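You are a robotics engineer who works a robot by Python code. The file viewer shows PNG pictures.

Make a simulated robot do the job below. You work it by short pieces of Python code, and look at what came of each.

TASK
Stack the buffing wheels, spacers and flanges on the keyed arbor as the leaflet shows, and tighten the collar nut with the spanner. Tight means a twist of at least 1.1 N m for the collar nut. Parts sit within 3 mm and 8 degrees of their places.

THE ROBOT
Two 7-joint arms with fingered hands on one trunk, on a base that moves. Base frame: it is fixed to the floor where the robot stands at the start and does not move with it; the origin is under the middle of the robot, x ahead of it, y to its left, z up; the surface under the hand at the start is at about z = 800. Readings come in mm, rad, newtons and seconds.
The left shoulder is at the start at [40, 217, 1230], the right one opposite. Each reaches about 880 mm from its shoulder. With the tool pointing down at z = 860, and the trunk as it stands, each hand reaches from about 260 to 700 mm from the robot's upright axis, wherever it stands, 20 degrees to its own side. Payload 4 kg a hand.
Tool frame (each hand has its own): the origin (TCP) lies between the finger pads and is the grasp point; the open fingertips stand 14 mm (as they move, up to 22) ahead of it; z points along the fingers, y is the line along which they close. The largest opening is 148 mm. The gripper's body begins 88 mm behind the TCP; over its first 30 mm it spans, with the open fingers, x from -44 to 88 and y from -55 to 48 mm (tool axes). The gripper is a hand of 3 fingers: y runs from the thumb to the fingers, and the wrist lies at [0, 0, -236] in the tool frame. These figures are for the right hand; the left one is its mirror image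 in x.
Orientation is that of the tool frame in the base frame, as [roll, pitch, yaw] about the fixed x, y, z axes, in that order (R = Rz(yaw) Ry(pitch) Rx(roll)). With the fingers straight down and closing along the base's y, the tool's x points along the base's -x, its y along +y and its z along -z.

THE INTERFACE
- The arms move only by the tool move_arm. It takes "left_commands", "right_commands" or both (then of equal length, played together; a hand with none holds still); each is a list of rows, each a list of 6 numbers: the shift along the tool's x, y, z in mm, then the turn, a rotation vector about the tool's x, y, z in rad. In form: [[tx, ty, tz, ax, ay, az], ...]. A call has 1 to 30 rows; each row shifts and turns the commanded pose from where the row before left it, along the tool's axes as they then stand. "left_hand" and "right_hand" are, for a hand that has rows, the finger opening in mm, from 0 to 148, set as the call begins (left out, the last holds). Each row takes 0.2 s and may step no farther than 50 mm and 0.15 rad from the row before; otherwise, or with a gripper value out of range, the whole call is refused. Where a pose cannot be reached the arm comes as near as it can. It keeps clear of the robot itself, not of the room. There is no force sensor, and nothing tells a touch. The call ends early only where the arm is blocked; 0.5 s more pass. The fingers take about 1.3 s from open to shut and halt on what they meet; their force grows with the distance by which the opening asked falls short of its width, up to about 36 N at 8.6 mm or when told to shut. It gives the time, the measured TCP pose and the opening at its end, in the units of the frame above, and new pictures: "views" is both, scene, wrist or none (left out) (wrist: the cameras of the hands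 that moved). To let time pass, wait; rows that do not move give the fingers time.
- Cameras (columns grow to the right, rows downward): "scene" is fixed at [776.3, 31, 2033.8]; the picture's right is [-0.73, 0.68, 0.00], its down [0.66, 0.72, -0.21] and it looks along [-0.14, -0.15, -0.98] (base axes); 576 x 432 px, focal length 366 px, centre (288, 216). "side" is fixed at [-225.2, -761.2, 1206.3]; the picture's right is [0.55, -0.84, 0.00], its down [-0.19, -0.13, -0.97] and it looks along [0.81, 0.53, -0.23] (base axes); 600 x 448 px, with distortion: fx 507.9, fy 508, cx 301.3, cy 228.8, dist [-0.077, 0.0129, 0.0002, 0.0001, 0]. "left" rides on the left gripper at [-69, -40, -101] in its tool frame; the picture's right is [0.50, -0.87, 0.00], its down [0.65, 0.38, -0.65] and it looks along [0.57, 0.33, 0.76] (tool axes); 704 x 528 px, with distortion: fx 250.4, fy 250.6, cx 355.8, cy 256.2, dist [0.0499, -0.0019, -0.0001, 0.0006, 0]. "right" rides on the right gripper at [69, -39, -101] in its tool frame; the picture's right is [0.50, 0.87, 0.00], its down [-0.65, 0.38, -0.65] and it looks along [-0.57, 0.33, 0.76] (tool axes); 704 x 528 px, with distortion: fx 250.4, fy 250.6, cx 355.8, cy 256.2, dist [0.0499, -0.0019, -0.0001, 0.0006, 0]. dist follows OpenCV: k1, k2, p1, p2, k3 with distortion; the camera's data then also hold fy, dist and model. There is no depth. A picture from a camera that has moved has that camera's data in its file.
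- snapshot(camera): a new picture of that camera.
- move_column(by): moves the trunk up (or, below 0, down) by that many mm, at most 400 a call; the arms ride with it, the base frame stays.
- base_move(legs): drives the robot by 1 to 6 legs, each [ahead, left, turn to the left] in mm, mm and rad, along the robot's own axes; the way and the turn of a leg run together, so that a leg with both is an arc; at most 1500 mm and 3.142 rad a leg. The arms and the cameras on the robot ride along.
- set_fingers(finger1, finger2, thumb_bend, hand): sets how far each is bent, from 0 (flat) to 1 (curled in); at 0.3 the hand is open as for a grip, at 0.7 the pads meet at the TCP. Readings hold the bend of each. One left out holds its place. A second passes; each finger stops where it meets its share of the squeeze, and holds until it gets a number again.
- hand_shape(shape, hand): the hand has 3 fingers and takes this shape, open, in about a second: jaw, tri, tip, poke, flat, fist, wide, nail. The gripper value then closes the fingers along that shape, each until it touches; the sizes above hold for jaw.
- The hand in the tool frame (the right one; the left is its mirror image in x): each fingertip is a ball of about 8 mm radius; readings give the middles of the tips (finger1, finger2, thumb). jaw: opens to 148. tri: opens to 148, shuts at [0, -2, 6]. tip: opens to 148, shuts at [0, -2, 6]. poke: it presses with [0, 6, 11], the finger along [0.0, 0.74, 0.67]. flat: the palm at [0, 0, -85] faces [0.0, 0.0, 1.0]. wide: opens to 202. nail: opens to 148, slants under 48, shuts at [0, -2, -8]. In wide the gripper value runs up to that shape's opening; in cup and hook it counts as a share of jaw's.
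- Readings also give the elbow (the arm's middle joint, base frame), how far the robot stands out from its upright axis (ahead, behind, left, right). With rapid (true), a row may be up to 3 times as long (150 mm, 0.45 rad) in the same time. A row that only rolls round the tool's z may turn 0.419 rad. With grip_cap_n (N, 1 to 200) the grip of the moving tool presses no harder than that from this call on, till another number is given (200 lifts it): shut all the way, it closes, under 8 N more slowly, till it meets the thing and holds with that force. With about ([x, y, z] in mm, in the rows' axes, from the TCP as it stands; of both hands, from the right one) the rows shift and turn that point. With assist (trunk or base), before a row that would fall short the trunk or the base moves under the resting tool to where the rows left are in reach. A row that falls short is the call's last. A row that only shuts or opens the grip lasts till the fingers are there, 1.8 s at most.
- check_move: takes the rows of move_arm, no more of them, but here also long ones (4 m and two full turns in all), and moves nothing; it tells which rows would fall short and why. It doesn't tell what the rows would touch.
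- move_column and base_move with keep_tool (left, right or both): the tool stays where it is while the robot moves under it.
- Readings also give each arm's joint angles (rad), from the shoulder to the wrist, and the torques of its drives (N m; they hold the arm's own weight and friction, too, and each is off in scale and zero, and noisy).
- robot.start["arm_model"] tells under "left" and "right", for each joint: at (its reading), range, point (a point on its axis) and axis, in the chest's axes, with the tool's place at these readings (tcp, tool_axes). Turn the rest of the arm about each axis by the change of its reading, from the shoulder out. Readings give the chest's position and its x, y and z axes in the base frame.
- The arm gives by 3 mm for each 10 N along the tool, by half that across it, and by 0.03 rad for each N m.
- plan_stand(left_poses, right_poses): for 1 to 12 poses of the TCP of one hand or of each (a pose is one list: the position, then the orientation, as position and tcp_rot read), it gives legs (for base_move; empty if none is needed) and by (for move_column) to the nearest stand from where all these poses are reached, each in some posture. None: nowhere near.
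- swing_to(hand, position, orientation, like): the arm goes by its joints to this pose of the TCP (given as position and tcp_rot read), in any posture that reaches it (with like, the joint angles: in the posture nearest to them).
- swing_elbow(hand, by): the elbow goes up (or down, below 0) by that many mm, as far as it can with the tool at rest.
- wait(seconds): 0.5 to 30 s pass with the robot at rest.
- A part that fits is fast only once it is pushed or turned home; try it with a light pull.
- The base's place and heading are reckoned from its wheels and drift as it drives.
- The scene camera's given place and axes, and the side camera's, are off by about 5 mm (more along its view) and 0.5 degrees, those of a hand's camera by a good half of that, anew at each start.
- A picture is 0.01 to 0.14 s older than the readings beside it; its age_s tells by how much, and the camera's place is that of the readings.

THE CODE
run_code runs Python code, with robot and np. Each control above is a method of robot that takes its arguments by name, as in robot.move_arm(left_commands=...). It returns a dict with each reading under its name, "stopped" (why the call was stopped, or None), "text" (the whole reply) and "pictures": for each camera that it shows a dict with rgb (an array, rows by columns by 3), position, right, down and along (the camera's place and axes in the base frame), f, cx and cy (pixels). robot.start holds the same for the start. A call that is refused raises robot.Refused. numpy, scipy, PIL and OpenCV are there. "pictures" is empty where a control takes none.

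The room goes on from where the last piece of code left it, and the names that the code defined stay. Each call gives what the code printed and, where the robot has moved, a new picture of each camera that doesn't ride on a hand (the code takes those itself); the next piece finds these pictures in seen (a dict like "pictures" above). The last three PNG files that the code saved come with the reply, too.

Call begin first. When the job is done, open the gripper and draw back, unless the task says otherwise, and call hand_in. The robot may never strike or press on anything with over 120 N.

Request:
begin()

```text
The code runs in /workdir/runs/start0.
time: 0.0
left_position: [453.0, -11.0, 1224.2]
left_tcp_rot: [3.14, -0.001, -3.139]
left_grip_width: 147.8
left_shape: jaw
left_bend: [0.3, 0.3, 0.3]
left_fingertips: [[-71.0, 41.0, 6.0], [70.7, 41.3, 6.1], [0.1, -81.7, 6.4]]
left_joint angles: [2.03, 0.171, -1.477, 1.47, -1.92, 2.217, -0.99]
left_joint torques: [17.94, 1.79, 6.15, -3.42, -0.12, 0.01, 0.13]
left_elbow: [366.3, 246.8, 1391.2]
right_position: [378.4, -401.0, 1243.9]
right_tcp_rot: [3.141, -0.001, 3.139]
right_grip_width: 147.9
right_shape: jaw
right_bend: [0.3, 0.3, 0.3]
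right_fingertips: [[71.3, 41.1, 6.2], [-71.0, 40.4, 5.5], [0.0, -82.8, 5.5]]
right_joint angles: [-0.218, 2.204, 0.508, 1.785, -1.583, 2.002, 1.381]
right_joint torques: [10.71, 12.0, 5.1, -3.02, -0.13, 0.17, -0.03]
right_elbow: [111.6, -502.1, 1445.1]
trunk travel left (down, up): [-400.0, 106.0]
robot x, y, heading: [-1.3, 0.5, 0.0]
stands out: [547.0, 276.0, 310.0, 585.0]
chest position: [5.2, -3.4, 1229.3]
chest axes: [[1.0, 0.0, -0.0039], [0.0, 1.0, 0.0017], [0.0039, -0.0017, 1.0]]
at 0 s; pictures: scene, side
```

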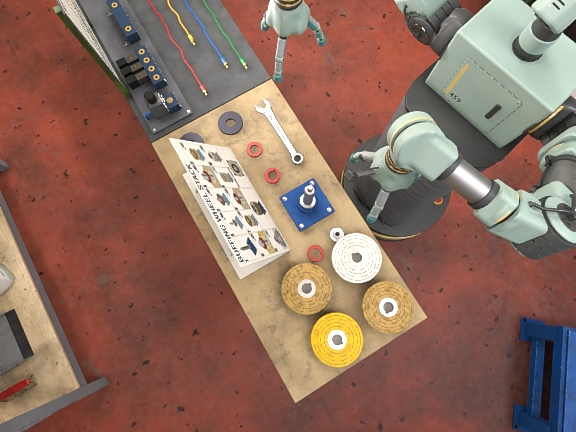

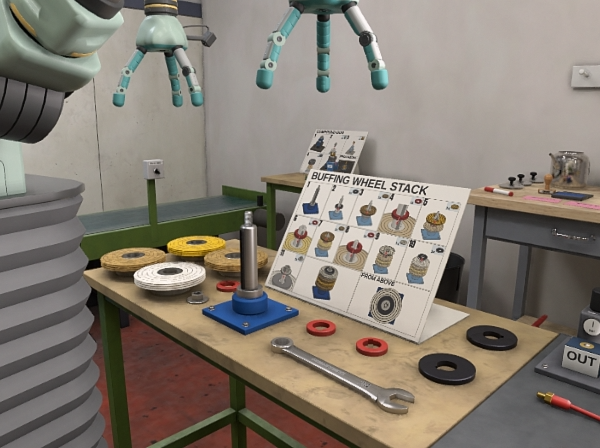

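```python
from PIL import Image
import cv2, json
print({k:v for k,v in robot.start.items() if k not in('pictures','text')})
def save(p,name,scale=1,box=None):
    im=Image.fromarray(p['rgb'] if isinstance(p,dict) else p)
    if box: im=im.crop(box)
    if scale!=1: im=im.resize((int(im.width*scale),int(im.height*scale)),Image.LANCZOS)
    im.save(name)
L=robot.snapshot(camera='left'); R=robot.snapshot(camera='right')
print(L['text'])
print({k:v for k,v in L['pictures']['left'].items() if k!='rgb'})
save(L['pictures']['left'],'l.png',1.5); save(R['pictures']['right'],'r.png',1.5)
save(robot.start['pictures']['side'],'s.png',4,(240,150,490,350))
```

```text
{'stopped': None, 'time': 0.0, 'left_position': [453.0, -11.0, 1224.2], 'left_tcp_rot': [3.14, -0.001, -3.139], 'left_grip_width': 147.8, 'left_shape': 'jaw', 'left_bend': [0.3, 0.3, 0.3], 'left_fingertips': [[-71.0, 41.0, 6.0], [70.7, 41.3, 6.1], [0.1, -81.7, 6.4]], 'left_joint angles': [2.03, 0.171, -1.477, 1.47, -1.92, 2.217, -0.99], 'left_joint torques': [17.94, 1.79, 6.15, -3.42, -0.12, 0.01, 0.13], 'left_elbow': [366.3, 246.8, 1391.2], 'right_position': [378.4, -401.0, 1243.9], 'right_tcp_rot': [3.141, -0.001, 3.139], 'right_grip_width': 147.9, 'right_shape': 'jaw', 'right_bend': [0.3, 0.3, 0.3], 'right_fingertips': [[71.3, 41.1, 6.2], [-71.0, 40.4, 5.5], [0.0, -82.8, 5.5]], 'right_joint angles': [-0.218, 2.204, 0.508, 1.785, -1.583, 2.002, 1.381], 'right_joint torques': [10.71, 12.0, 5.1, -3.02, -0.13, 0.17, -0.03], 'right_elbow': [111.6, -502.1, 1445.1], 'trunk travel left (down, up)': [-400.0, 106.0], 'robot x, y, heading': [-1.3, 0.5, 0.0], 'stands out': [547.0, 276.0, 310.0, 585.0], 'chest position': [5.2, -3.4, 1229.3], 'chest axes': [[1.0, 0.0, -0.0039], [0.0, 1.0, 0.0017], [0.0039, -0.0017, 1.0]], 'arm_model':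 {'left': {'at': [2.02947, 0.17139, -1.47585, 1.47027, -1.91951, 2.21622, -0.9903], 'range': [[-1.15192, 2.96706], [-0.40143, 2.56563], [-2.56563, 2.56563], [0.03491, 2.51327], [-2.86234, 2.86234], [-2.86234, 2.86234], [-3.00197, 3.00197]], 'point': [[35.3, 148.5, 0.7], [35.3, 218.7, 0.6], [131.9, 237.5, 48.7], [360.6, 251.8, 166.0], [404.2, 174.7, 196.9], [441.5, -6.4, 235.7], [441.9, -6.6, 180.7]], 'axis': [[0.0, -1.0, 0.0017], [-0.4462, 0.0015, 0.8949], [-0.8818, -0.1714, -0.4394], [0.4587, -0.095, -0.8835], [-0.1976, 0.9585, -0.2056], [0.4705, 0.7263, 0.5011], [-0.0073, 0.0035, 1.0]], 'slides': [False, False, False, False, False, False, False], 'tcp': [443.3, -7.2, 0.1], 'tool_axes': [[-1.0, -0.0011, -0.0073], [-0.0011, 1.0, -0.0035], [0.0073, -0.0035, -1.0]]}, 'right': {'at': [-0.21729, 2.204, 0.50807, 1.786, -1.58336, 2.00189, 1.38143], 'range': [[-1.15192, 2.96706], [-0.40143, 2.56563], [-2.56563, 2.56563], [0.03491, 2.51327], [-2.86234, 2.86234], [-2.86234, 2.86234], [-3.00197, 3.00197]], 'point': [[35.3, -144.3, 1.2], [35.3, -214.4, 1.3], [49.0, -302.7, 64.9], [109.2, -499.8, 219.0], [197.9, -481.3, 243.5], [365.7, -395.7, 256.6], [366.2, -395.8, 201.6]], 'axis': [[0.0, -1.0, 0.0017], [-0.9773, 0.0004, 0.2118], [0.1253, -0.8051, 0.5797], [-0.3263, 0.5184, 0.7905], [0.8886, 0.4535, 0.0694], [0.1687, 0.849, -0.5008], [0.0082, -0.0023, -1.0]], 'slides': [False, False, False, False, False, False, False], 'tcp': [367.6, -396.2, 20.9], 'tool_axes': [[-1.0, 0.0018, -0.0082], [0.0018, 1.0, -0.0023], [0.0082, -0.0023, -1.0]]}}}
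taken
{'position': array([ 521.6,  -51.1, 1325.7]), 'right': array([-5.010e-01, -8.654e-01, -2.000e-04]), 'down': array([-0.6538,  0.3784,  0.6553]), 'along': array([-0.567 ,  0.3285, -0.7554]), 'f': 250.4, 'cx': 355.8, 'cy': 256.2, 'fy': 250.6, 'dist': array([ 0.0499, -0.0019, -0.0001,  0.0006,  0.    ]), 'model': 'radial', 'age_s': 0.032}
at 0 s; pictures: l.png, r.png, s.png
```

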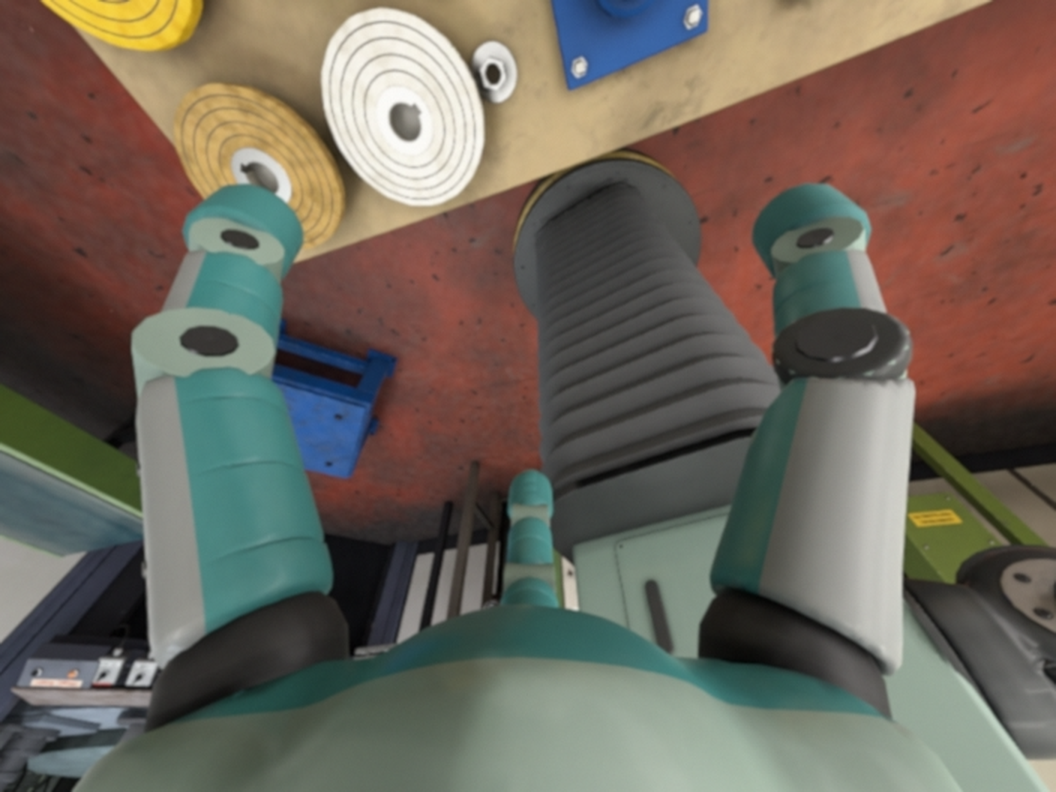

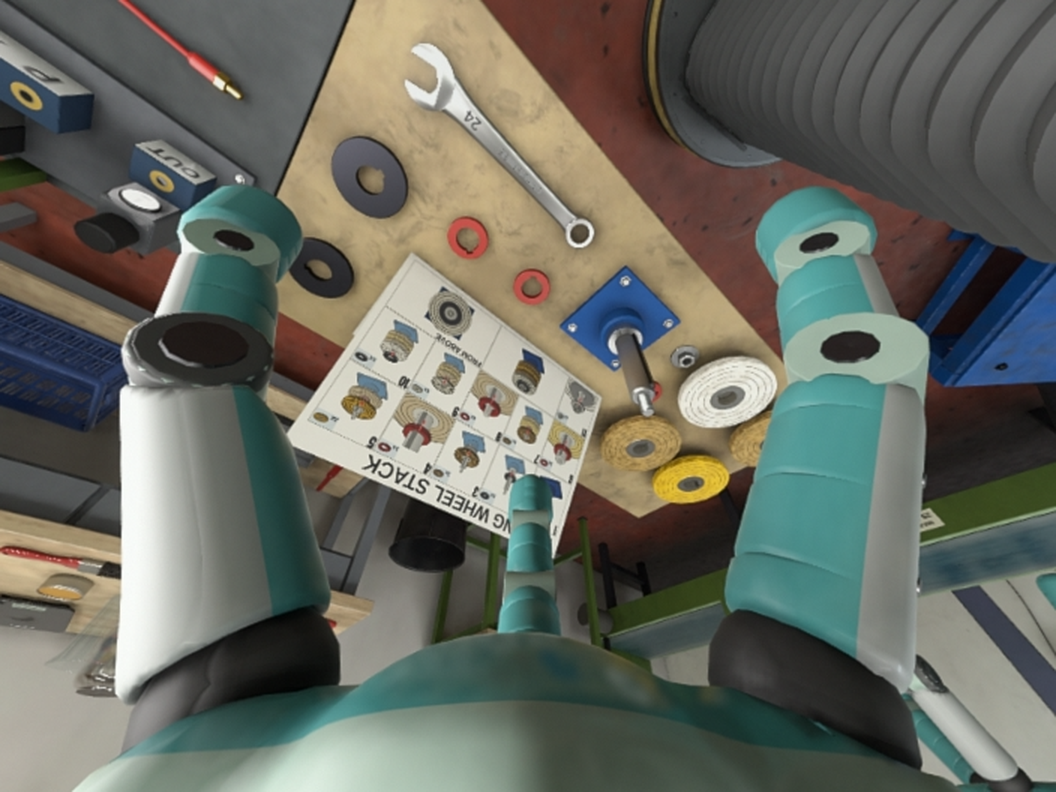

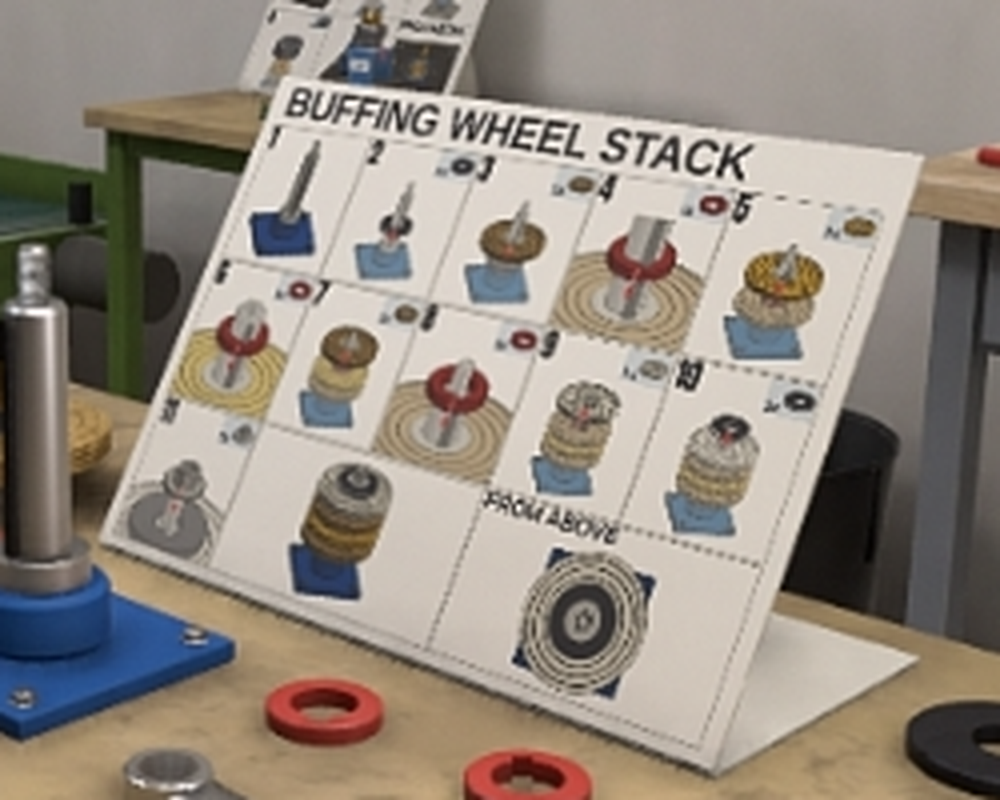

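```python
from scipy.spatial.transform import Rotation as Ro
np.set_printoptions(precision=2,suppress=True,linewidth=160)
def Kd(p):
    K=np.array([[p['f'],0,p['cx']],[0,p.get('fy',p['f']),p['cy']],[0,0,1.]])
    d=np.array(p.get('dist',np.zeros(5)),float)
    return K,d
def Rc(p): return np.array([p['right'],p['down'],p['along']],float).T
def ray(p,u,v):
    K,d=Kd(p)
    q=cv2.undistortPointsIter(np.array([[[u,v]]],float),K,d,None,None,(cv2.TERM_CRITERIA_COUNT|cv2.TERM_CRITERIA_EPS,50,1e-9))[0,0]
    r=Rc(p)@np.array([q[0],q[1],1]); return r/np.linalg.norm(r)
def bp(p,u,v,z):
    r=ray(p,u,v); o=np.array(p['position'],float); return o+r*(z-o[2])/r[2]
def proj(p,X):
    X=np.atleast_2d(np.array(X,float)); K,d=Kd(p)
    c=(X-np.array(p['position']))@Rc(p)
    x=c[:,0]/c[:,2]; y=c[:,1]/c[:,2]; r2=x*x+y*y
    k=1+d[0]*r2+d[1]*r2**2+d[4]*r2**3
    xx=x*k+2*d[2]*x*y+d[3]*(r2+2*x*x); yy=y*k+d[2]*(r2+2*y*y)+2*d[3]*x*y
    return np.stack([K[0,0]*xx+K[0,2],K[1,1]*yy+K[1,2]],1)
def tri(obs):
    A=np.zeros((3,3));b=np.zeros(3)
    for p,u,v in obs:
        r=ray(p,u,v);M=np.eye(3)-np.outer(r,r);A+=M;b+=M@np.array(p['position'])
    X=np.linalg.solve(A,b)
    return X,[np.round(proj(p,X)[0]-[u,v],1) for p,u,v in obs]
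sc=robot.start['pictures']['scene']; sd=robot.start['pictures']['side']
L0=L['pictures']['left'];R0=R['pictures']['right']
for n,(u,v) in dict(arbortop=(309,190),f1=(231,122),f2=(191,140),s1=(255,149),s2=(272,176),s3=(315,253),nut=(337,234),white=(357,258),br1=(306,288),br2=(387,307),yel=(337,340),ring=(298,159),open=(263,106),lf1=(168,138),lf2=(240,279),lf3=(289,251),t1=(427,318),t2=(296,402),t3=(272,80),t4=(152,143)).items():
    print(n,bp(sc,u,v,800),bp(sc,u,v,830))
print(tri([(sc,309,190),(sd,248,212),(R0,647/1.5,410/1.5)]))
print(tri([(sc,272,176),(sd,321,326),(R0,532/1.5,286/1.5)]))
print(tri([(sc,231,122),(sd,447,366),(R0,370/1.5,178/1.5)]))
print(tri([(sc,357,258),(sd,169,273),(R0,730/1.5,394/1.5),(L0,404/1.5,120/1.5)]))
print('lf', tri([(sc,168,138),(sd,471,189),(R0,288/1.5,435/1.5)]),tri([(sc,240,279),(sd,311,169)]),tri([(sd,419,344),(R0,412/1.5,254/1.5)]),tri([(sc,289,251),(sd,265,285)]))
save(sc,'sc.png',3,(140,70,440,410))
```

```text
arbortop [ 479.24 -181.85  800.  ] [ 486.46 -176.67  830.  ]
f1 [ 510.83 -561.89  800.  ] [ 517.28 -547.48  830.  ]
f2 [ 662.72 -606.73  800.  ] [ 665.48 -591.22  830.  ]
s1 [ 516.32 -424.19  800.  ] [ 522.64 -413.13  830.  ]
s2 [ 539.76 -307.73  800.  ] [ 545.51 -299.5   830.  ]
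s3 [616.18  -7.97 800.  ] [620.08  -7.02 830.  ]
nut [516.36  -3.94 800.  ] [522.68  -3.09 830.  ]
white [524.15 100.12 800.  ] [530.28  98.44 830.  ]
br1 [717.99  55.61 800.  ] [719.41  55.01 830.  ]
br2 [565.42 279.88 800.  ] [570.55 273.83 830.  ]
yel [757.47 242.38 800.  ] [757.92 237.24 830.  ]
ring [ 429.07 -291.76  800.  ] [ 437.51 -283.92  830.  ]
open [ 382.55 -530.08  800.  ] [ 392.12 -516.44  830.  ]
lf1 [ 718.73 -669.09  800.  ] [ 720.13 -652.07  830.  ]
lf2 [ 858.79 -114.65  800.  ] [ 856.79 -111.11  830.  ]
lf3 [675.94 -72.48 800.  ] [678.38 -69.96 830.  ]
t1 [495.   392.35 800.  ] [501.84 383.56 830.  ]
t2 [979.45 287.16 800.  ] [974.52 280.93 830.  ]
t3 [ 286.67 -586.33  800.  ] [ 298.58 -571.32  830.  ]
t4 [ 773.12 -693.15  800.  ] [ 773.2  -675.54  830.  ]
(array([ 528.54, -146.07, 1008.01]), [array([ 0.2, -0.2]), array([1.4, 0.9]), array([1.4, 0.8])])
(array([ 540.51, -306.49,  805.39]), [array([ 0. , -0.1]), array([1.3, 0.2]), array([1.1, 0.2])])
(array([ 513.73, -557.02,  808.91]), [array([-0.1,  0.3]), array([ 1.1, -0.8]), array([ 1. , -0.9])])
(array([535.01,  97.57, 838.51]), [array([-0.7,  0.5]), array([1.4, 0.1]), array([-0.3,  0.4]), array([1.6, 5.3])])
lf (array([ 728.66, -517.58, 1059.98]), [array([1.5, 0.5]), array([1.4, 0.7]), array([-1.3,  1.8])]) (array([ 842.94,  -86.34, 1058.62]), [array([-1. , -0.3]), array([-1. ,  0.1])]) (array([ 588.91, -482.82,  795.88]), [array([ 1.2, -0.3]), array([ 1. , -0.1])]) (array([674.9 , -70.86, 801.45]), [array([0.6, 0.1]), array([ 0.8, -0. ])])
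at 0 s; pictures: sc.png
```

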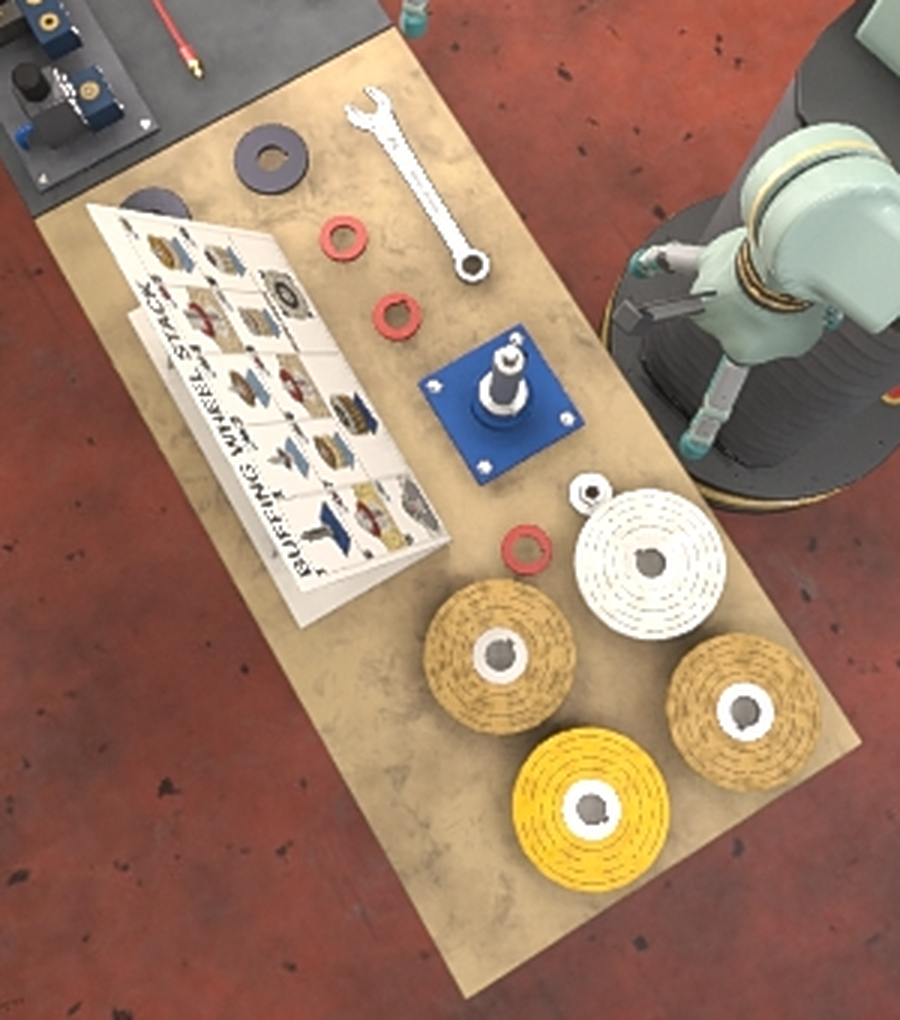

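```python
ST={'r':robot.start}
def upd(r):
    if r.get('left_position') is not None: ST['r']=r
    return r
def pose(h,r=None):
    r=r or ST['r']
    return np.array(r[h+'_position'],float),Ro.from_euler('xyz',r[h+'_tcp_rot']).as_matrix()
def Rz(d): return Ro.from_euler('z',d,degrees=True).as_matrix()
def Rx(d): return Ro.from_euler('x',d,degrees=True).as_matrix()
def Ry(d): return Ro.from_euler('y',d,degrees=True).as_matrix()
RD=np.diag([-1.,1,-1])
def down(yaw): return Rz(yaw)@RD
def yawof(Rm): 
    M=Rm@RD.T; return np.degrees(np.arctan2(M[1,0]-M[0,1],M[0,0]+M[1,1]))
def mkrows(p0,R0_,wps,step=25,astep=0.1):
    rows=[];p=p0.copy();Rm=R0_.copy()
    for (p1,R1) in wps:
        p1=np.array(p1,float); R1=Rm if R1 is None else R1
        rv=Ro.from_matrix(Rm.T@R1).as_rotvec(); d=p1-p
        n=max(1,int(np.ceil(max(np.linalg.norm(d)/step,np.linalg.norm(rv)/astep))))
        for i in range(n):
            rows.append([float(x) for x in np.r_[Rm.T@d/n,rv/n]])
            Rm=Rm@Ro.from_rotvec(rv/n).as_matrix()
        p=p1
    return rows
CMD={}
def cmd(h):
    return CMD.get(h) or pose(h)
def status(h,r=None):
    r=r or ST['r']; p,Rm=pose(h,r)
    tilt=np.degrees(np.arccos(np.clip(-Rm[2,2],-1,1)))
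    print(f"{h} t={r['time']} p={p} yaw={yawof(Rm):.1f} tilt={tilt:.1f} w={r[h+'_grip_width']} q={r[h+'_joint angles']} stop={r['stopped']}")
def path(h,wps,step=25,astep=0.1,hand=None,quiet=False,frm=None,**kw):
    p0,R0_=frm or cmd(h)
    rows=mkrows(p0,R0_,wps,step,astep)
    Rl=R0_
    for w in wps:
        if w[1] is not None: Rl=w[1]
    for i in range(0,len(rows),30):
        a={h+'_commands':rows[i:i+30]}
        if hand is not None and i==0: a[h+'_hand']=float(hand)
        r=upd(robot.move_arm(**a,**kw))
        if r['stopped']:
            print('STOPPED',r['stopped']); CMD.pop(h,None); status(h); return r
    CMD[h]=(np.array(wps[-1][0],float),Rl)
    p,Rm=pose(h)
    if not quiet:
        status(h); print('   err',p-CMD[h][0],np.degrees(Ro.from_matrix(Rm@Rl.T).as_rotvec()))
    return r
def go(h,p,Rm=None,**kw): return path(h,[(p,Rm)],**kw)
def chk(h,wps,step=45,astep=0.14):
    p0,R0_=cmd(h)
    rows=mkrows(p0,R0_,wps,step,astep)
    if len(rows)>30: rows=mkrows(p0,R0_,wps,150,0.4)
    return robot.check_move(**{h+'_commands':rows})['text']
def snap(c):
    return robot.snapshot(camera=c)['pictures'][c]
Rv=Rz(-12)@Ry(-30)@down(-30)
print(Rv@np.array([-0.57,0.33,0.76]), Rv@np.array([69,-39,-101]))
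pv=np.array([570,-290,1080.])
print(chk('right',[(pv,Rv)]))
```

```text
[ 0.93 -0.2  -0.33] [-116.38   25.48   47.84]
every row is in reach
right fingertips at the last pose, as now bent (base frame): [[551.0, -212.0, 1057.0], [640.0, -304.0, 1119.0], [521.0, -351.0, 1057.0]]
at 0 s; pictures: scene, side
```

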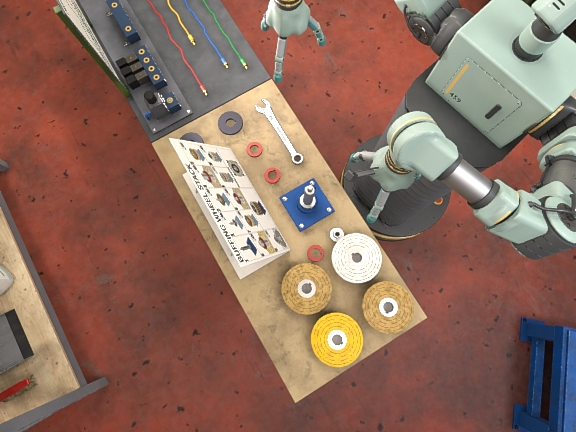

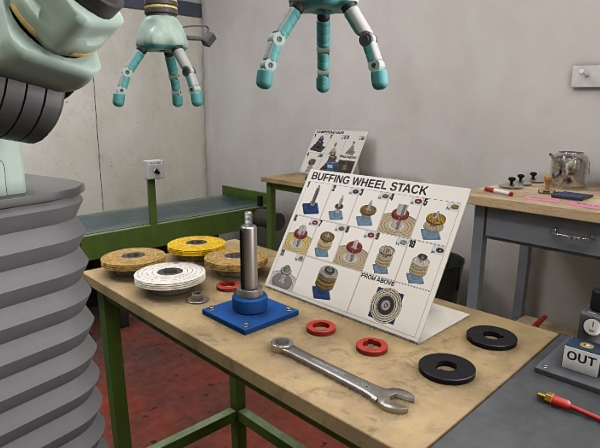

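```python
go('left',[450,230,1200],down(0))
robot.hand_shape(shape='wide',hand='right')
go('right',[560,-320,1090],Rv)
A=snap('right'); save(np.rot90(A['rgb'],2),'a.png',2)
```

```text
left t=3.4 p=[ 448.7  231.8 1200.7] yaw=0.1 tilt=0.1 w=147.8 q=[2.079, 0.775, -1.62, 1.785, -1.95, 2.241, -1.325] stop=None
   err [-1.3  1.8  0.7] [0.09 0.11 0.15]
right t=7.2 p=[ 560.9 -321.5 1091.6] yaw=-41.7 tilt=30.2 w=201.7 q=[-0.939, 2.236, 0.922, 1.969, -2.164, 1.323, 3.012] stop=None
   err [ 0.9 -1.5  1.6] [-0.15 -0.19  0.23]
at 7 s; pictures: scene, side, a.png
```

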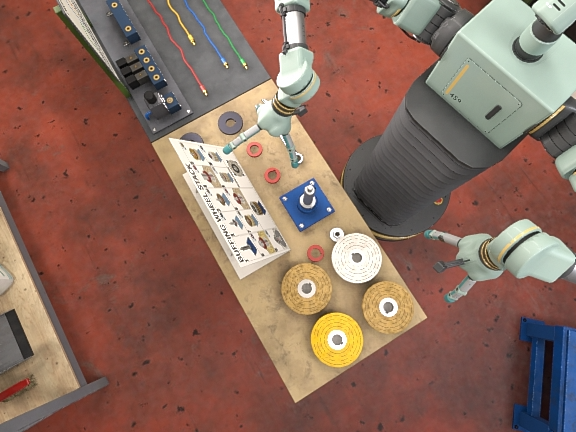

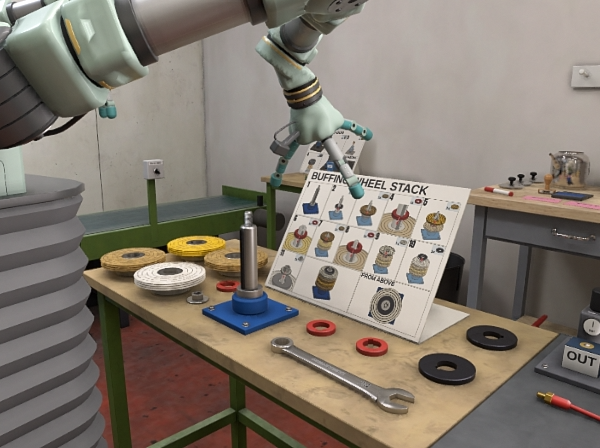

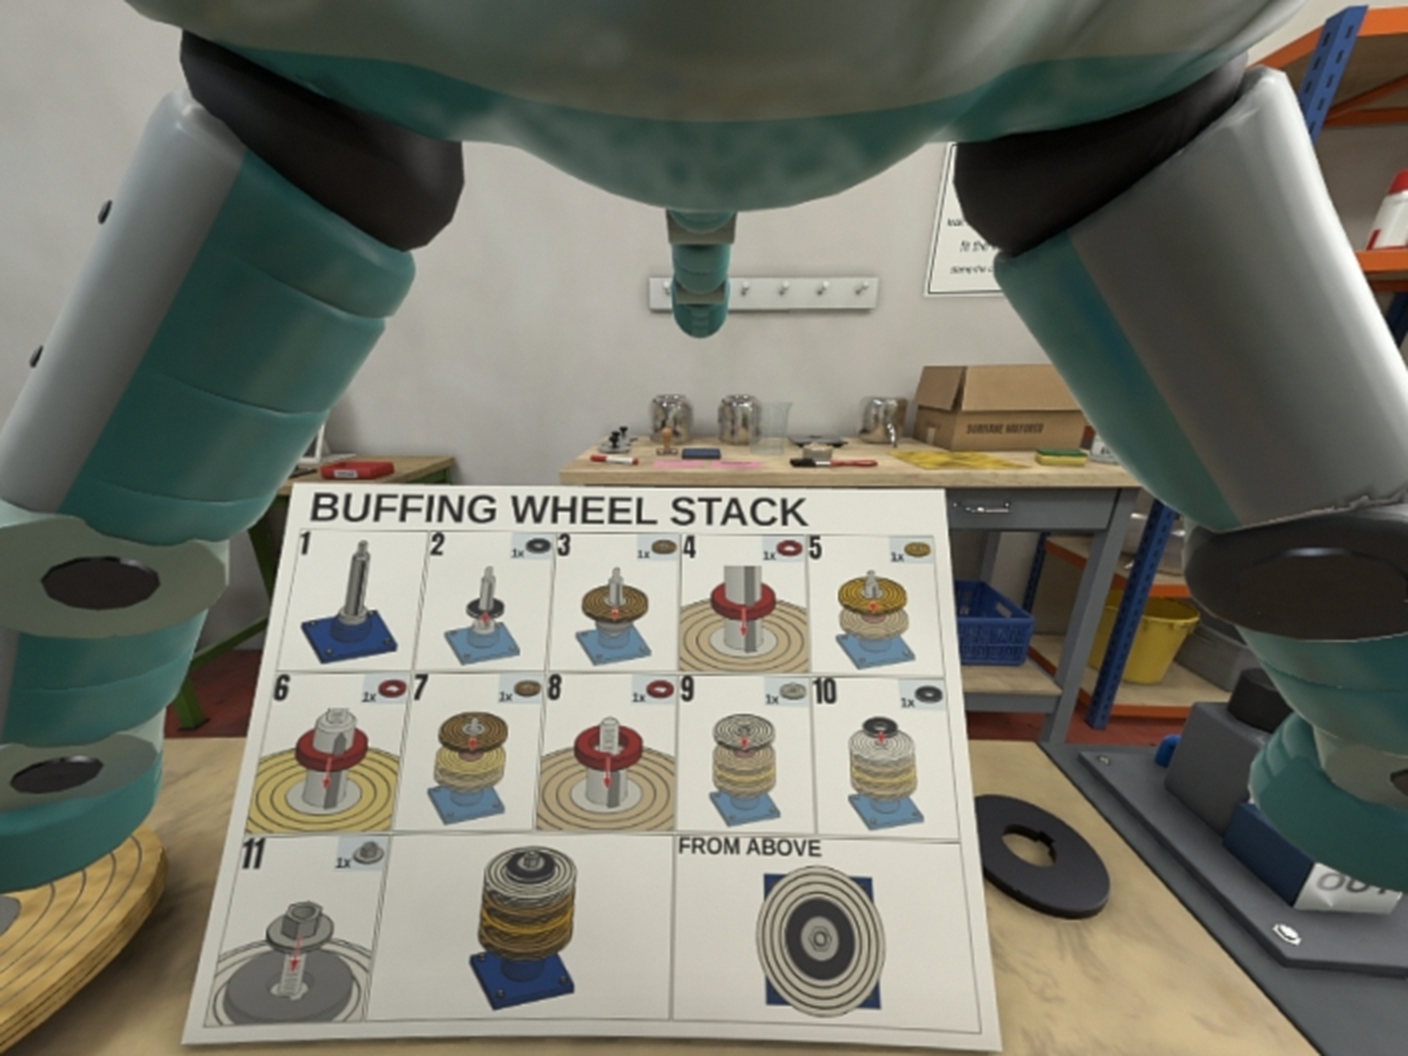

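```python
go('right',[640,-330,1020],Rv)
A=snap('right'); save(np.rot90(A['rgb'],2),'a.png',3,(90,190,620,528))
```

```text
right t=9.6 p=[ 639.8 -330.  1023.6] yaw=-41.7 tilt=30.2 w=201.7 q=[-1.148, 2.374, 0.888, 1.642, -2.101, 1.077, 2.995] stop=None
   err [-0.2  0.   3.6] [-0.15 -0.19  0.23]
at 10 s; pictures: scene, side, a.png
```

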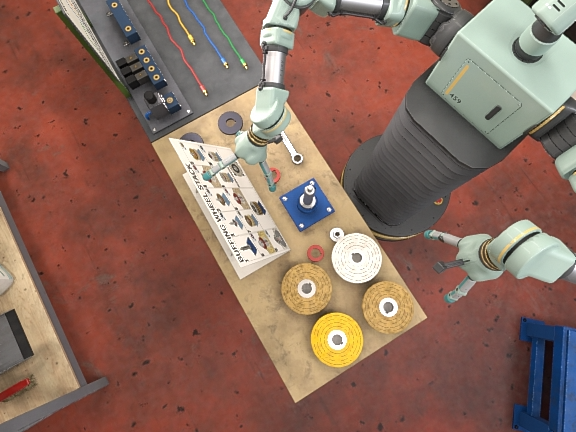

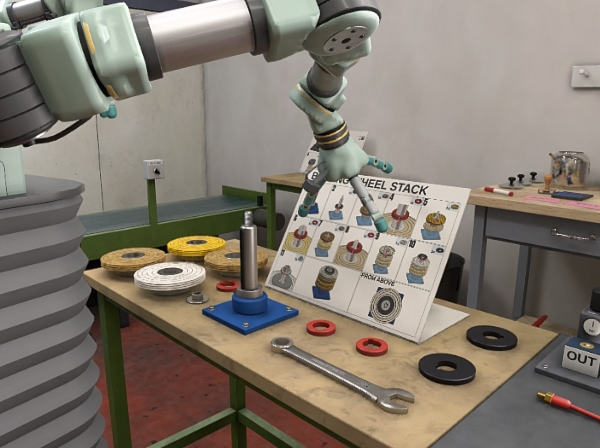

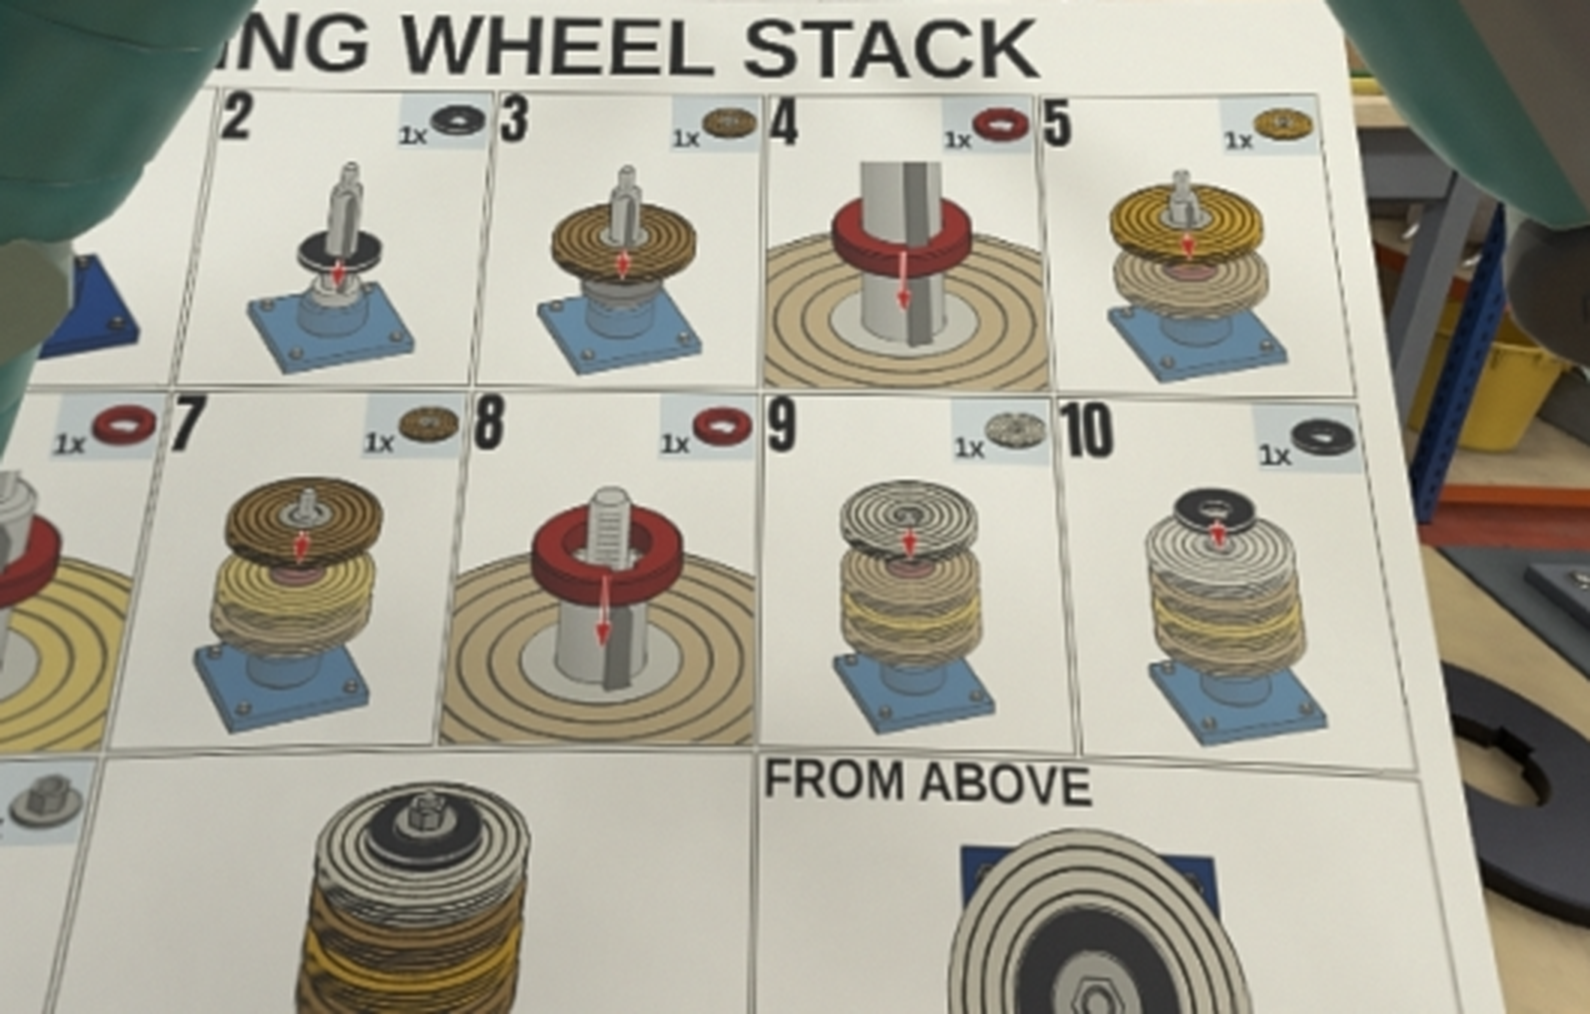

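```python
VIEWS=[]
def snapv(h,tag=None):
    r=robot.snapshot(camera=h); p=r['pictures'][h]
    p=dict(p); p['hand']=h; p['pose']=pose(h); p['tag']=tag; VIEWS.append(p); return p
go('right',[520,-330,1100],Rv,quiet=True)
robot.hand_shape(shape='jaw',hand='right')
go('right',[470,-200,1080],down(0))
A=snapv('right','arb'); save(A,'a.png',2,(150,0,560,330))
go('right',[400,-150,1060],down(-30))
B=snapv('right','arb'); save(B,'b.png',2,(150,0,560,330))
```

```text
right t=14.8 p=[ 469.1 -200.1 1082.4] yaw=0.2 tilt=0.2 w=147.9 q=[-0.96, 2.494, 0.988, 1.887, -1.602, 1.504, 2.166] stop=None
   err [-0.9 -0.1  2.4] [ 0.03 -0.23  0.21]
right t=16.7 p=[ 399.4 -151.2 1060.9] yaw=-29.7 tilt=0.2 w=147.9 q=[-1.141, 2.485, 1.272, 2.152, -1.798, 1.639, 3.018] stop=None
   err [-0.6 -1.2  0.9] [-0.24  0.    0.29]
at 17 s; pictures: scene, side, a.png, b.png
```

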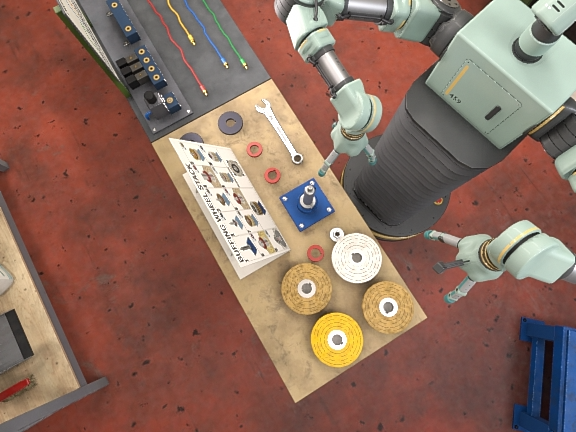

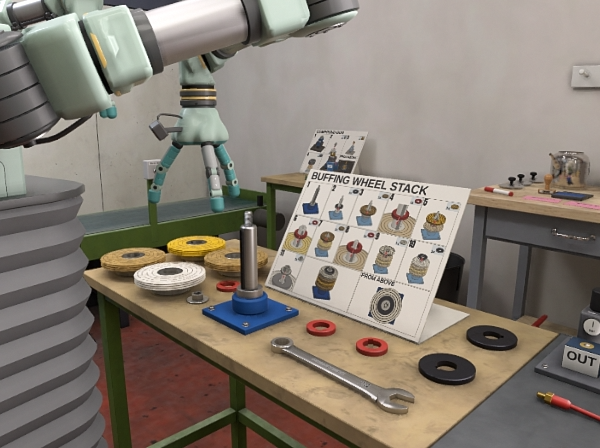

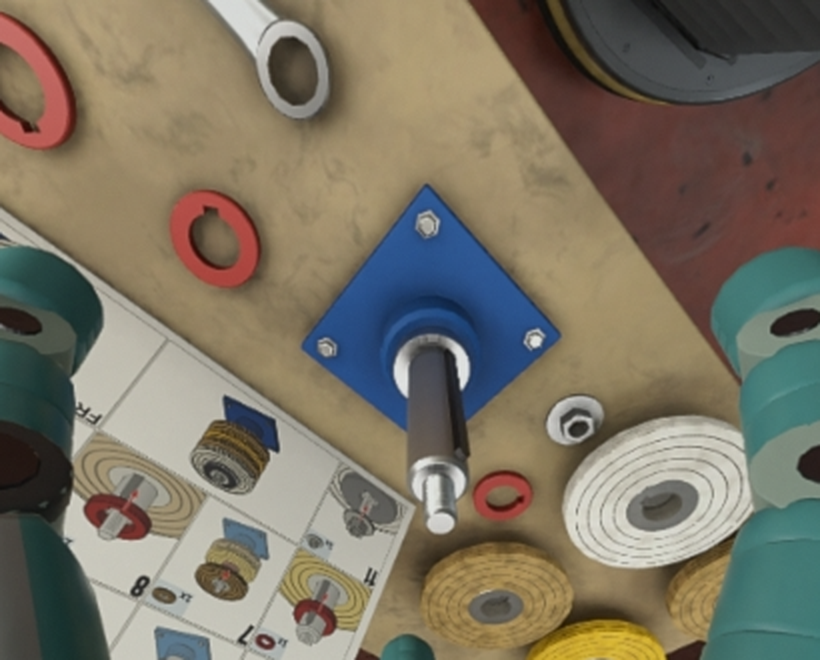

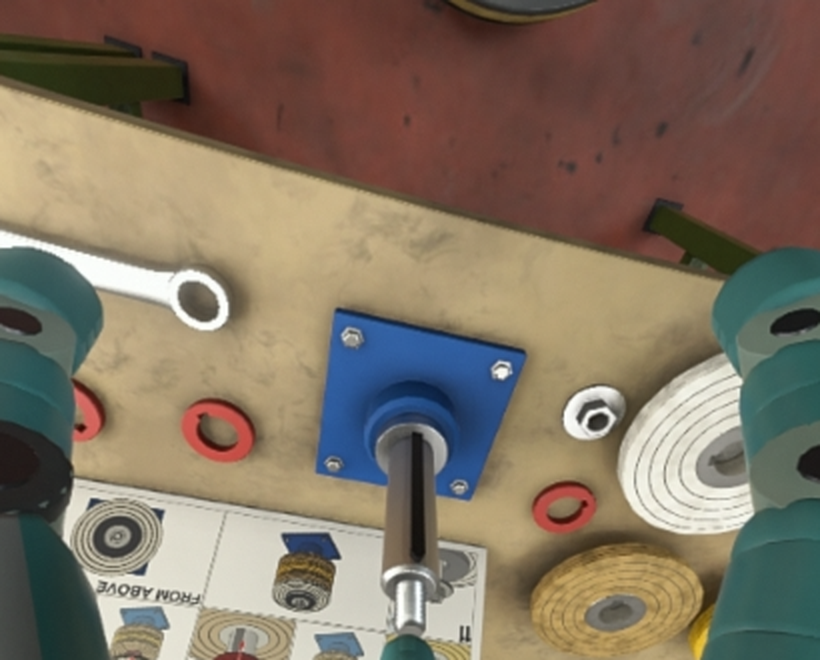

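```python
go('right',[380,-300,1130],down(20))
print(robot.plan_stand(left_poses=[[758,237,835,np.pi,0,np.pi],[719,55,835,np.pi,0,np.pi],[528,-146,1030,np.pi,0,np.pi]],right_poses=[[663,-606,812,np.pi,0,np.pi],[528,-146,1030,np.pi,0,np.pi]])['text'])
r=upd(robot.base_move(legs=[[120,-70,-0.05]])); CMD.clear()
print(r['text'])
```

```text
right t=19.0 p=[ 377.5 -300.9 1132.8] yaw=20.1 tilt=0.4 w=147.9 q=[-0.71, 2.126, 0.963, 2.129, -1.691, 1.792, 1.621] stop=None
   err [-2.5 -0.9  2.8] [ 0.36 -0.05  0.09]
legs: [[225.0, -75.0, 0.0]]
by: -300.0
time: 21.4
left_position: [578.5, 138.0, 1201.4]
left_tcp_rot: [-3.138, 0.004, 3.094]
left_grip_width: 147.8
left_shape: jaw
left_bend: [0.3, 0.3, 0.3]
left_fingertips: [[-71.0, 41.0, 6.0], [70.7, 41.3, 6.1], [0.1, -81.7, 6.4]]
left_joint angles: [2.084, 0.777, -1.618, 1.782, -1.95, 2.243, -1.328]
left_joint torques: [15.11, -4.52, 5.68, -2.61, -0.17, 0.06, 0.02]
left_elbow: [427.5, 364.7, 1364.6]
right_position: [479.9, -390.0, 1133.6]
right_tcp_rot: [3.14, 0.003, -2.842]
right_grip_width: 147.9
right_shape: jaw
right_bend: [0.3, 0.3, 0.3]
right_fingertips: [[71.2, 40.7, 5.4], [-70.9, 40.4, 5.8], [-0.2, -82.3, 6.1]]
right_joint angles: [-0.707, 2.126, 0.962, 2.133, -1.695, 1.792, 1.625]
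right_joint torques: [12.54, 9.03, 5.0, -2.83, -0.07, 0.04, -0.14]
right_elbow: [285.0, -595.9, 1383.9]
trunk travel left (down, up): [-399.0, 106.0]
robot x, y, heading: [117.0, -67.6, -0.046]
stands out: [544.0, 276.0, 519.0, 591.0]
chest position: [121.4, -71.7, 1227.3]
chest axes: [[0.9988, -0.0493, -0.0032], [0.0493, 0.9988, 0.0], [0.0032, -0.0001, 1.0]]
at 21 s; pictures: scene, side
```

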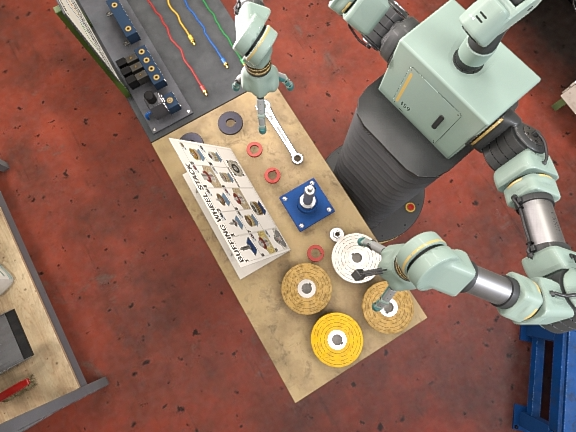

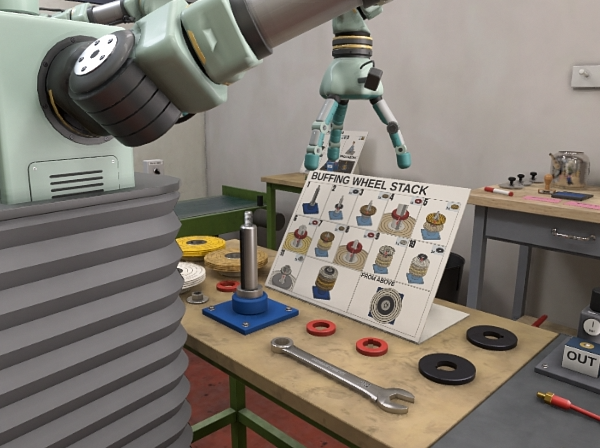

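```python
for h,p,y in [('left',[758,237,835],0),('left',[719,55,835],0),('left',[528,-146,920],0),('left',[616,-8,812],0),('left',[570,274,835],0),('right',[663,-606,812],20),('right',[514,-557,812],20),('right',[540,-306,812],20),('right',[528,-146,920],20),('right',[528,-146,1060],20)]:
    print(h,p,chk(h,[(np.array(p,float),down(y))]).replace('\n',' | ')[:420]);print()
```

```text
left [758, 237, 835] every row is in reach | left fingertips at the last pose, as now bent (base frame): [[829.0, 278.0, 829.0], [687.0, 278.0, 829.0], [758.0, 155.0, 829.0]]

left [719, 55, 835] every row is in reach | left fingertips at the last pose, as now bent (base frame): [[790.0, 96.0, 829.0], [648.0, 96.0, 829.0], [719.0, -27.0, 829.0]]

left [528, -146, 920] every row is in reach | left fingertips at the last pose, as now bent (base frame): [[599.0, -105.0, 914.0], [457.0, -105.0, 914.0], [528.0, -228.0, 914.0]]

left [616, -8, 812] every row is in reach | left fingertips at the last pose, as now bent (base frame): [[687.0, 33.0, 806.0], [545.0, 33.0, 806.0], [616.0, -90.0, 806.0]]

left [570, 274, 835] every row is in reach | left fingertips at the last pose, as now bent (base frame): [[641.0, 315.0, 829.0], [499.0, 315.0, 829.0], [570.0, 192.0, 829.0]]

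right [663, -606, 812] right hand would fall short: row 8, 9, 10 (row 8: joint 1, 2 at its end (1 is at the shoulder); short by 17.0 mm and 0.0 rad; another posture of the arm reaches the last pose; with assist the robot looks for a place from which the rows are in reach) | right fingertips at the last pose, as now bent (base frame): [[584.0, -593.0, 805.0], [717.0, -544.0, 805.0], [692.0, -684.0, 805.0]]

right [514, -557, 812] right hand would fall short: row 9 (row 9: joint 1 at its end (1 is at the shoulder); short by 10.0 mm and 0.0 rad; another posture of the arm reaches the last pose; with assist the robot looks for a place from which the rows are in reach) | right fingertips at the last pose, as now bent (base frame): [[435.0, -544.0, 805.0], [568.0, -495.0, 805.0], [543.0, -635.0, 805.0]]

right [540, -306, 812] right hand would fall short: row 7, 8 (row 7: joint 1, 2 at its end (1 is at the shoulder); short by 37.0 mm and 0.0 rad; another posture of the arm reaches the last pose; with assist the robot looks for a place from which the rows are in reach) | right fingertips at the last pose, as now bent (base frame): [[460.0, -293.0, 805.0], [594.0, -244.0, 806.0], [569.0, -384.0, 805.0]]

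right [528, -146, 920] right hand would fall short: row 6, 7, 8 (row 6: joint 1, 2 at its end (1 is at the shoulder); short by 37.0 mm and 0.0 rad; another posture of the arm reaches the last pose; with assist the robot looks for a place from which the rows are in reach) | right fingertips at the last pose, as now bent (base frame): [[448.0, -133.0, 913.0], [582.0, -84.0, 913.0], [557.0, -224.0, 913.0]]

right [528, -146, 1060] right hand would fall short: row 5, 6 (row 5: joint 1, 2 at its end (1 is at the shoulder); short by 28.0 mm and 0.0 rad; another posture of the arm reaches the last pose; with assist the robot looks for a place from which the rows are in reach) | right fingertips at the last pose, as now bent (base frame): [[448.0, -133.0, 1053.0], [581.0, -84.0, 1053.0], [557.0, -224.0, 1053.0]]
at 21 s; pictures: scene, side
```

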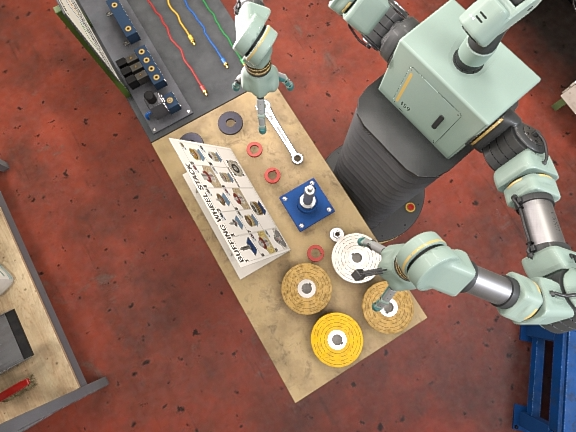

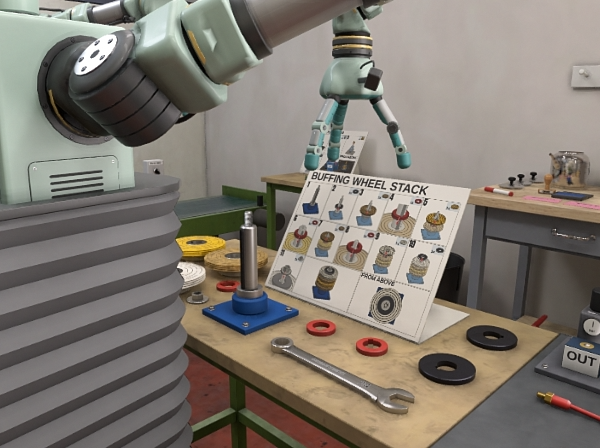

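```python
go('right',[470,-470,1230],down(0))
def swing(h,p,Rm,like=None):
    kw={} if like is None else dict(like=[float(x) for x in like])
    r=upd(robot.swing_to(hand=h,position=[float(x) for x in p],orientation=[float(x) for x in Ro.from_matrix(Rm).as_euler('xyz')],**kw))
    CMD.pop(h,None); status(h); return r
try:
    swing('right',[520,-430,1230],down(0),[2.08,0.777,-1.618,1.782,-1.95,2.243,-1.33])
except robot.Refused as e: print(e)
for h,p,y in [('right',[663,-606,812],20),('right',[514,-557,812],20),('right',[540,-306,812],20),('right',[528,-146,920],20),('right',[528,-146,1060],20)]:
    print(h,p,chk(h,[(np.array(p,float),down(y))]).replace('\n',' | ')[:220]);print()
```

```text
right t=23.1 p=[ 471.  -470.1 1230.4] yaw=0.2 tilt=0.4 w=147.9 q=[-0.398, 2.08, 0.82, 1.859, -1.77, 2.178, 1.4] stop=None
   err [ 1.  -0.1  0.4] [0.38 0.06 0.21]
right t=29.9 p=[ 519.9 -429.9 1230.8] yaw=0.2 tilt=0.1 w=147.9 q=[2.335, 0.984, -1.852, 1.759, -1.965, 2.344, 1.429] stop=None
right [663, -606, 812] every row is in reach | right fingertips at the last pose, as now bent (base frame): [[583.0, -592.0, 805.0], [716.0, -544.0, 805.0], [691.0, -683.0, 805.0]]

right [514, -557, 812] every row is in reach | right fingertips at the last pose, as now bent (base frame): [[434.0, -542.0, 805.0], [567.0, -494.0, 805.0], [542.0, -634.0, 805.0]]

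right [540, -306, 812] every row is in reach | right fingertips at the last pose, as now bent (base frame): [[461.0, -291.0, 805.0], [594.0, -243.0, 805.0], [569.0, -383.0, 805.0]]

right [528, -146, 920] every row is in reach | right fingertips at the last pose, as now bent (base frame): [[449.0, -131.0, 913.0], [583.0, -83.0, 913.0], [558.0, -223.0, 913.0]]

right [528, -146, 1060] every row is in reach | right fingertips at the last pose, as now bent (base frame): [[449.0, -132.0, 1054.0], [582.0, -84.0, 1054.0], [557.0, -223.0, 1054.0]]
at 30 s; pictures: scene, side
```

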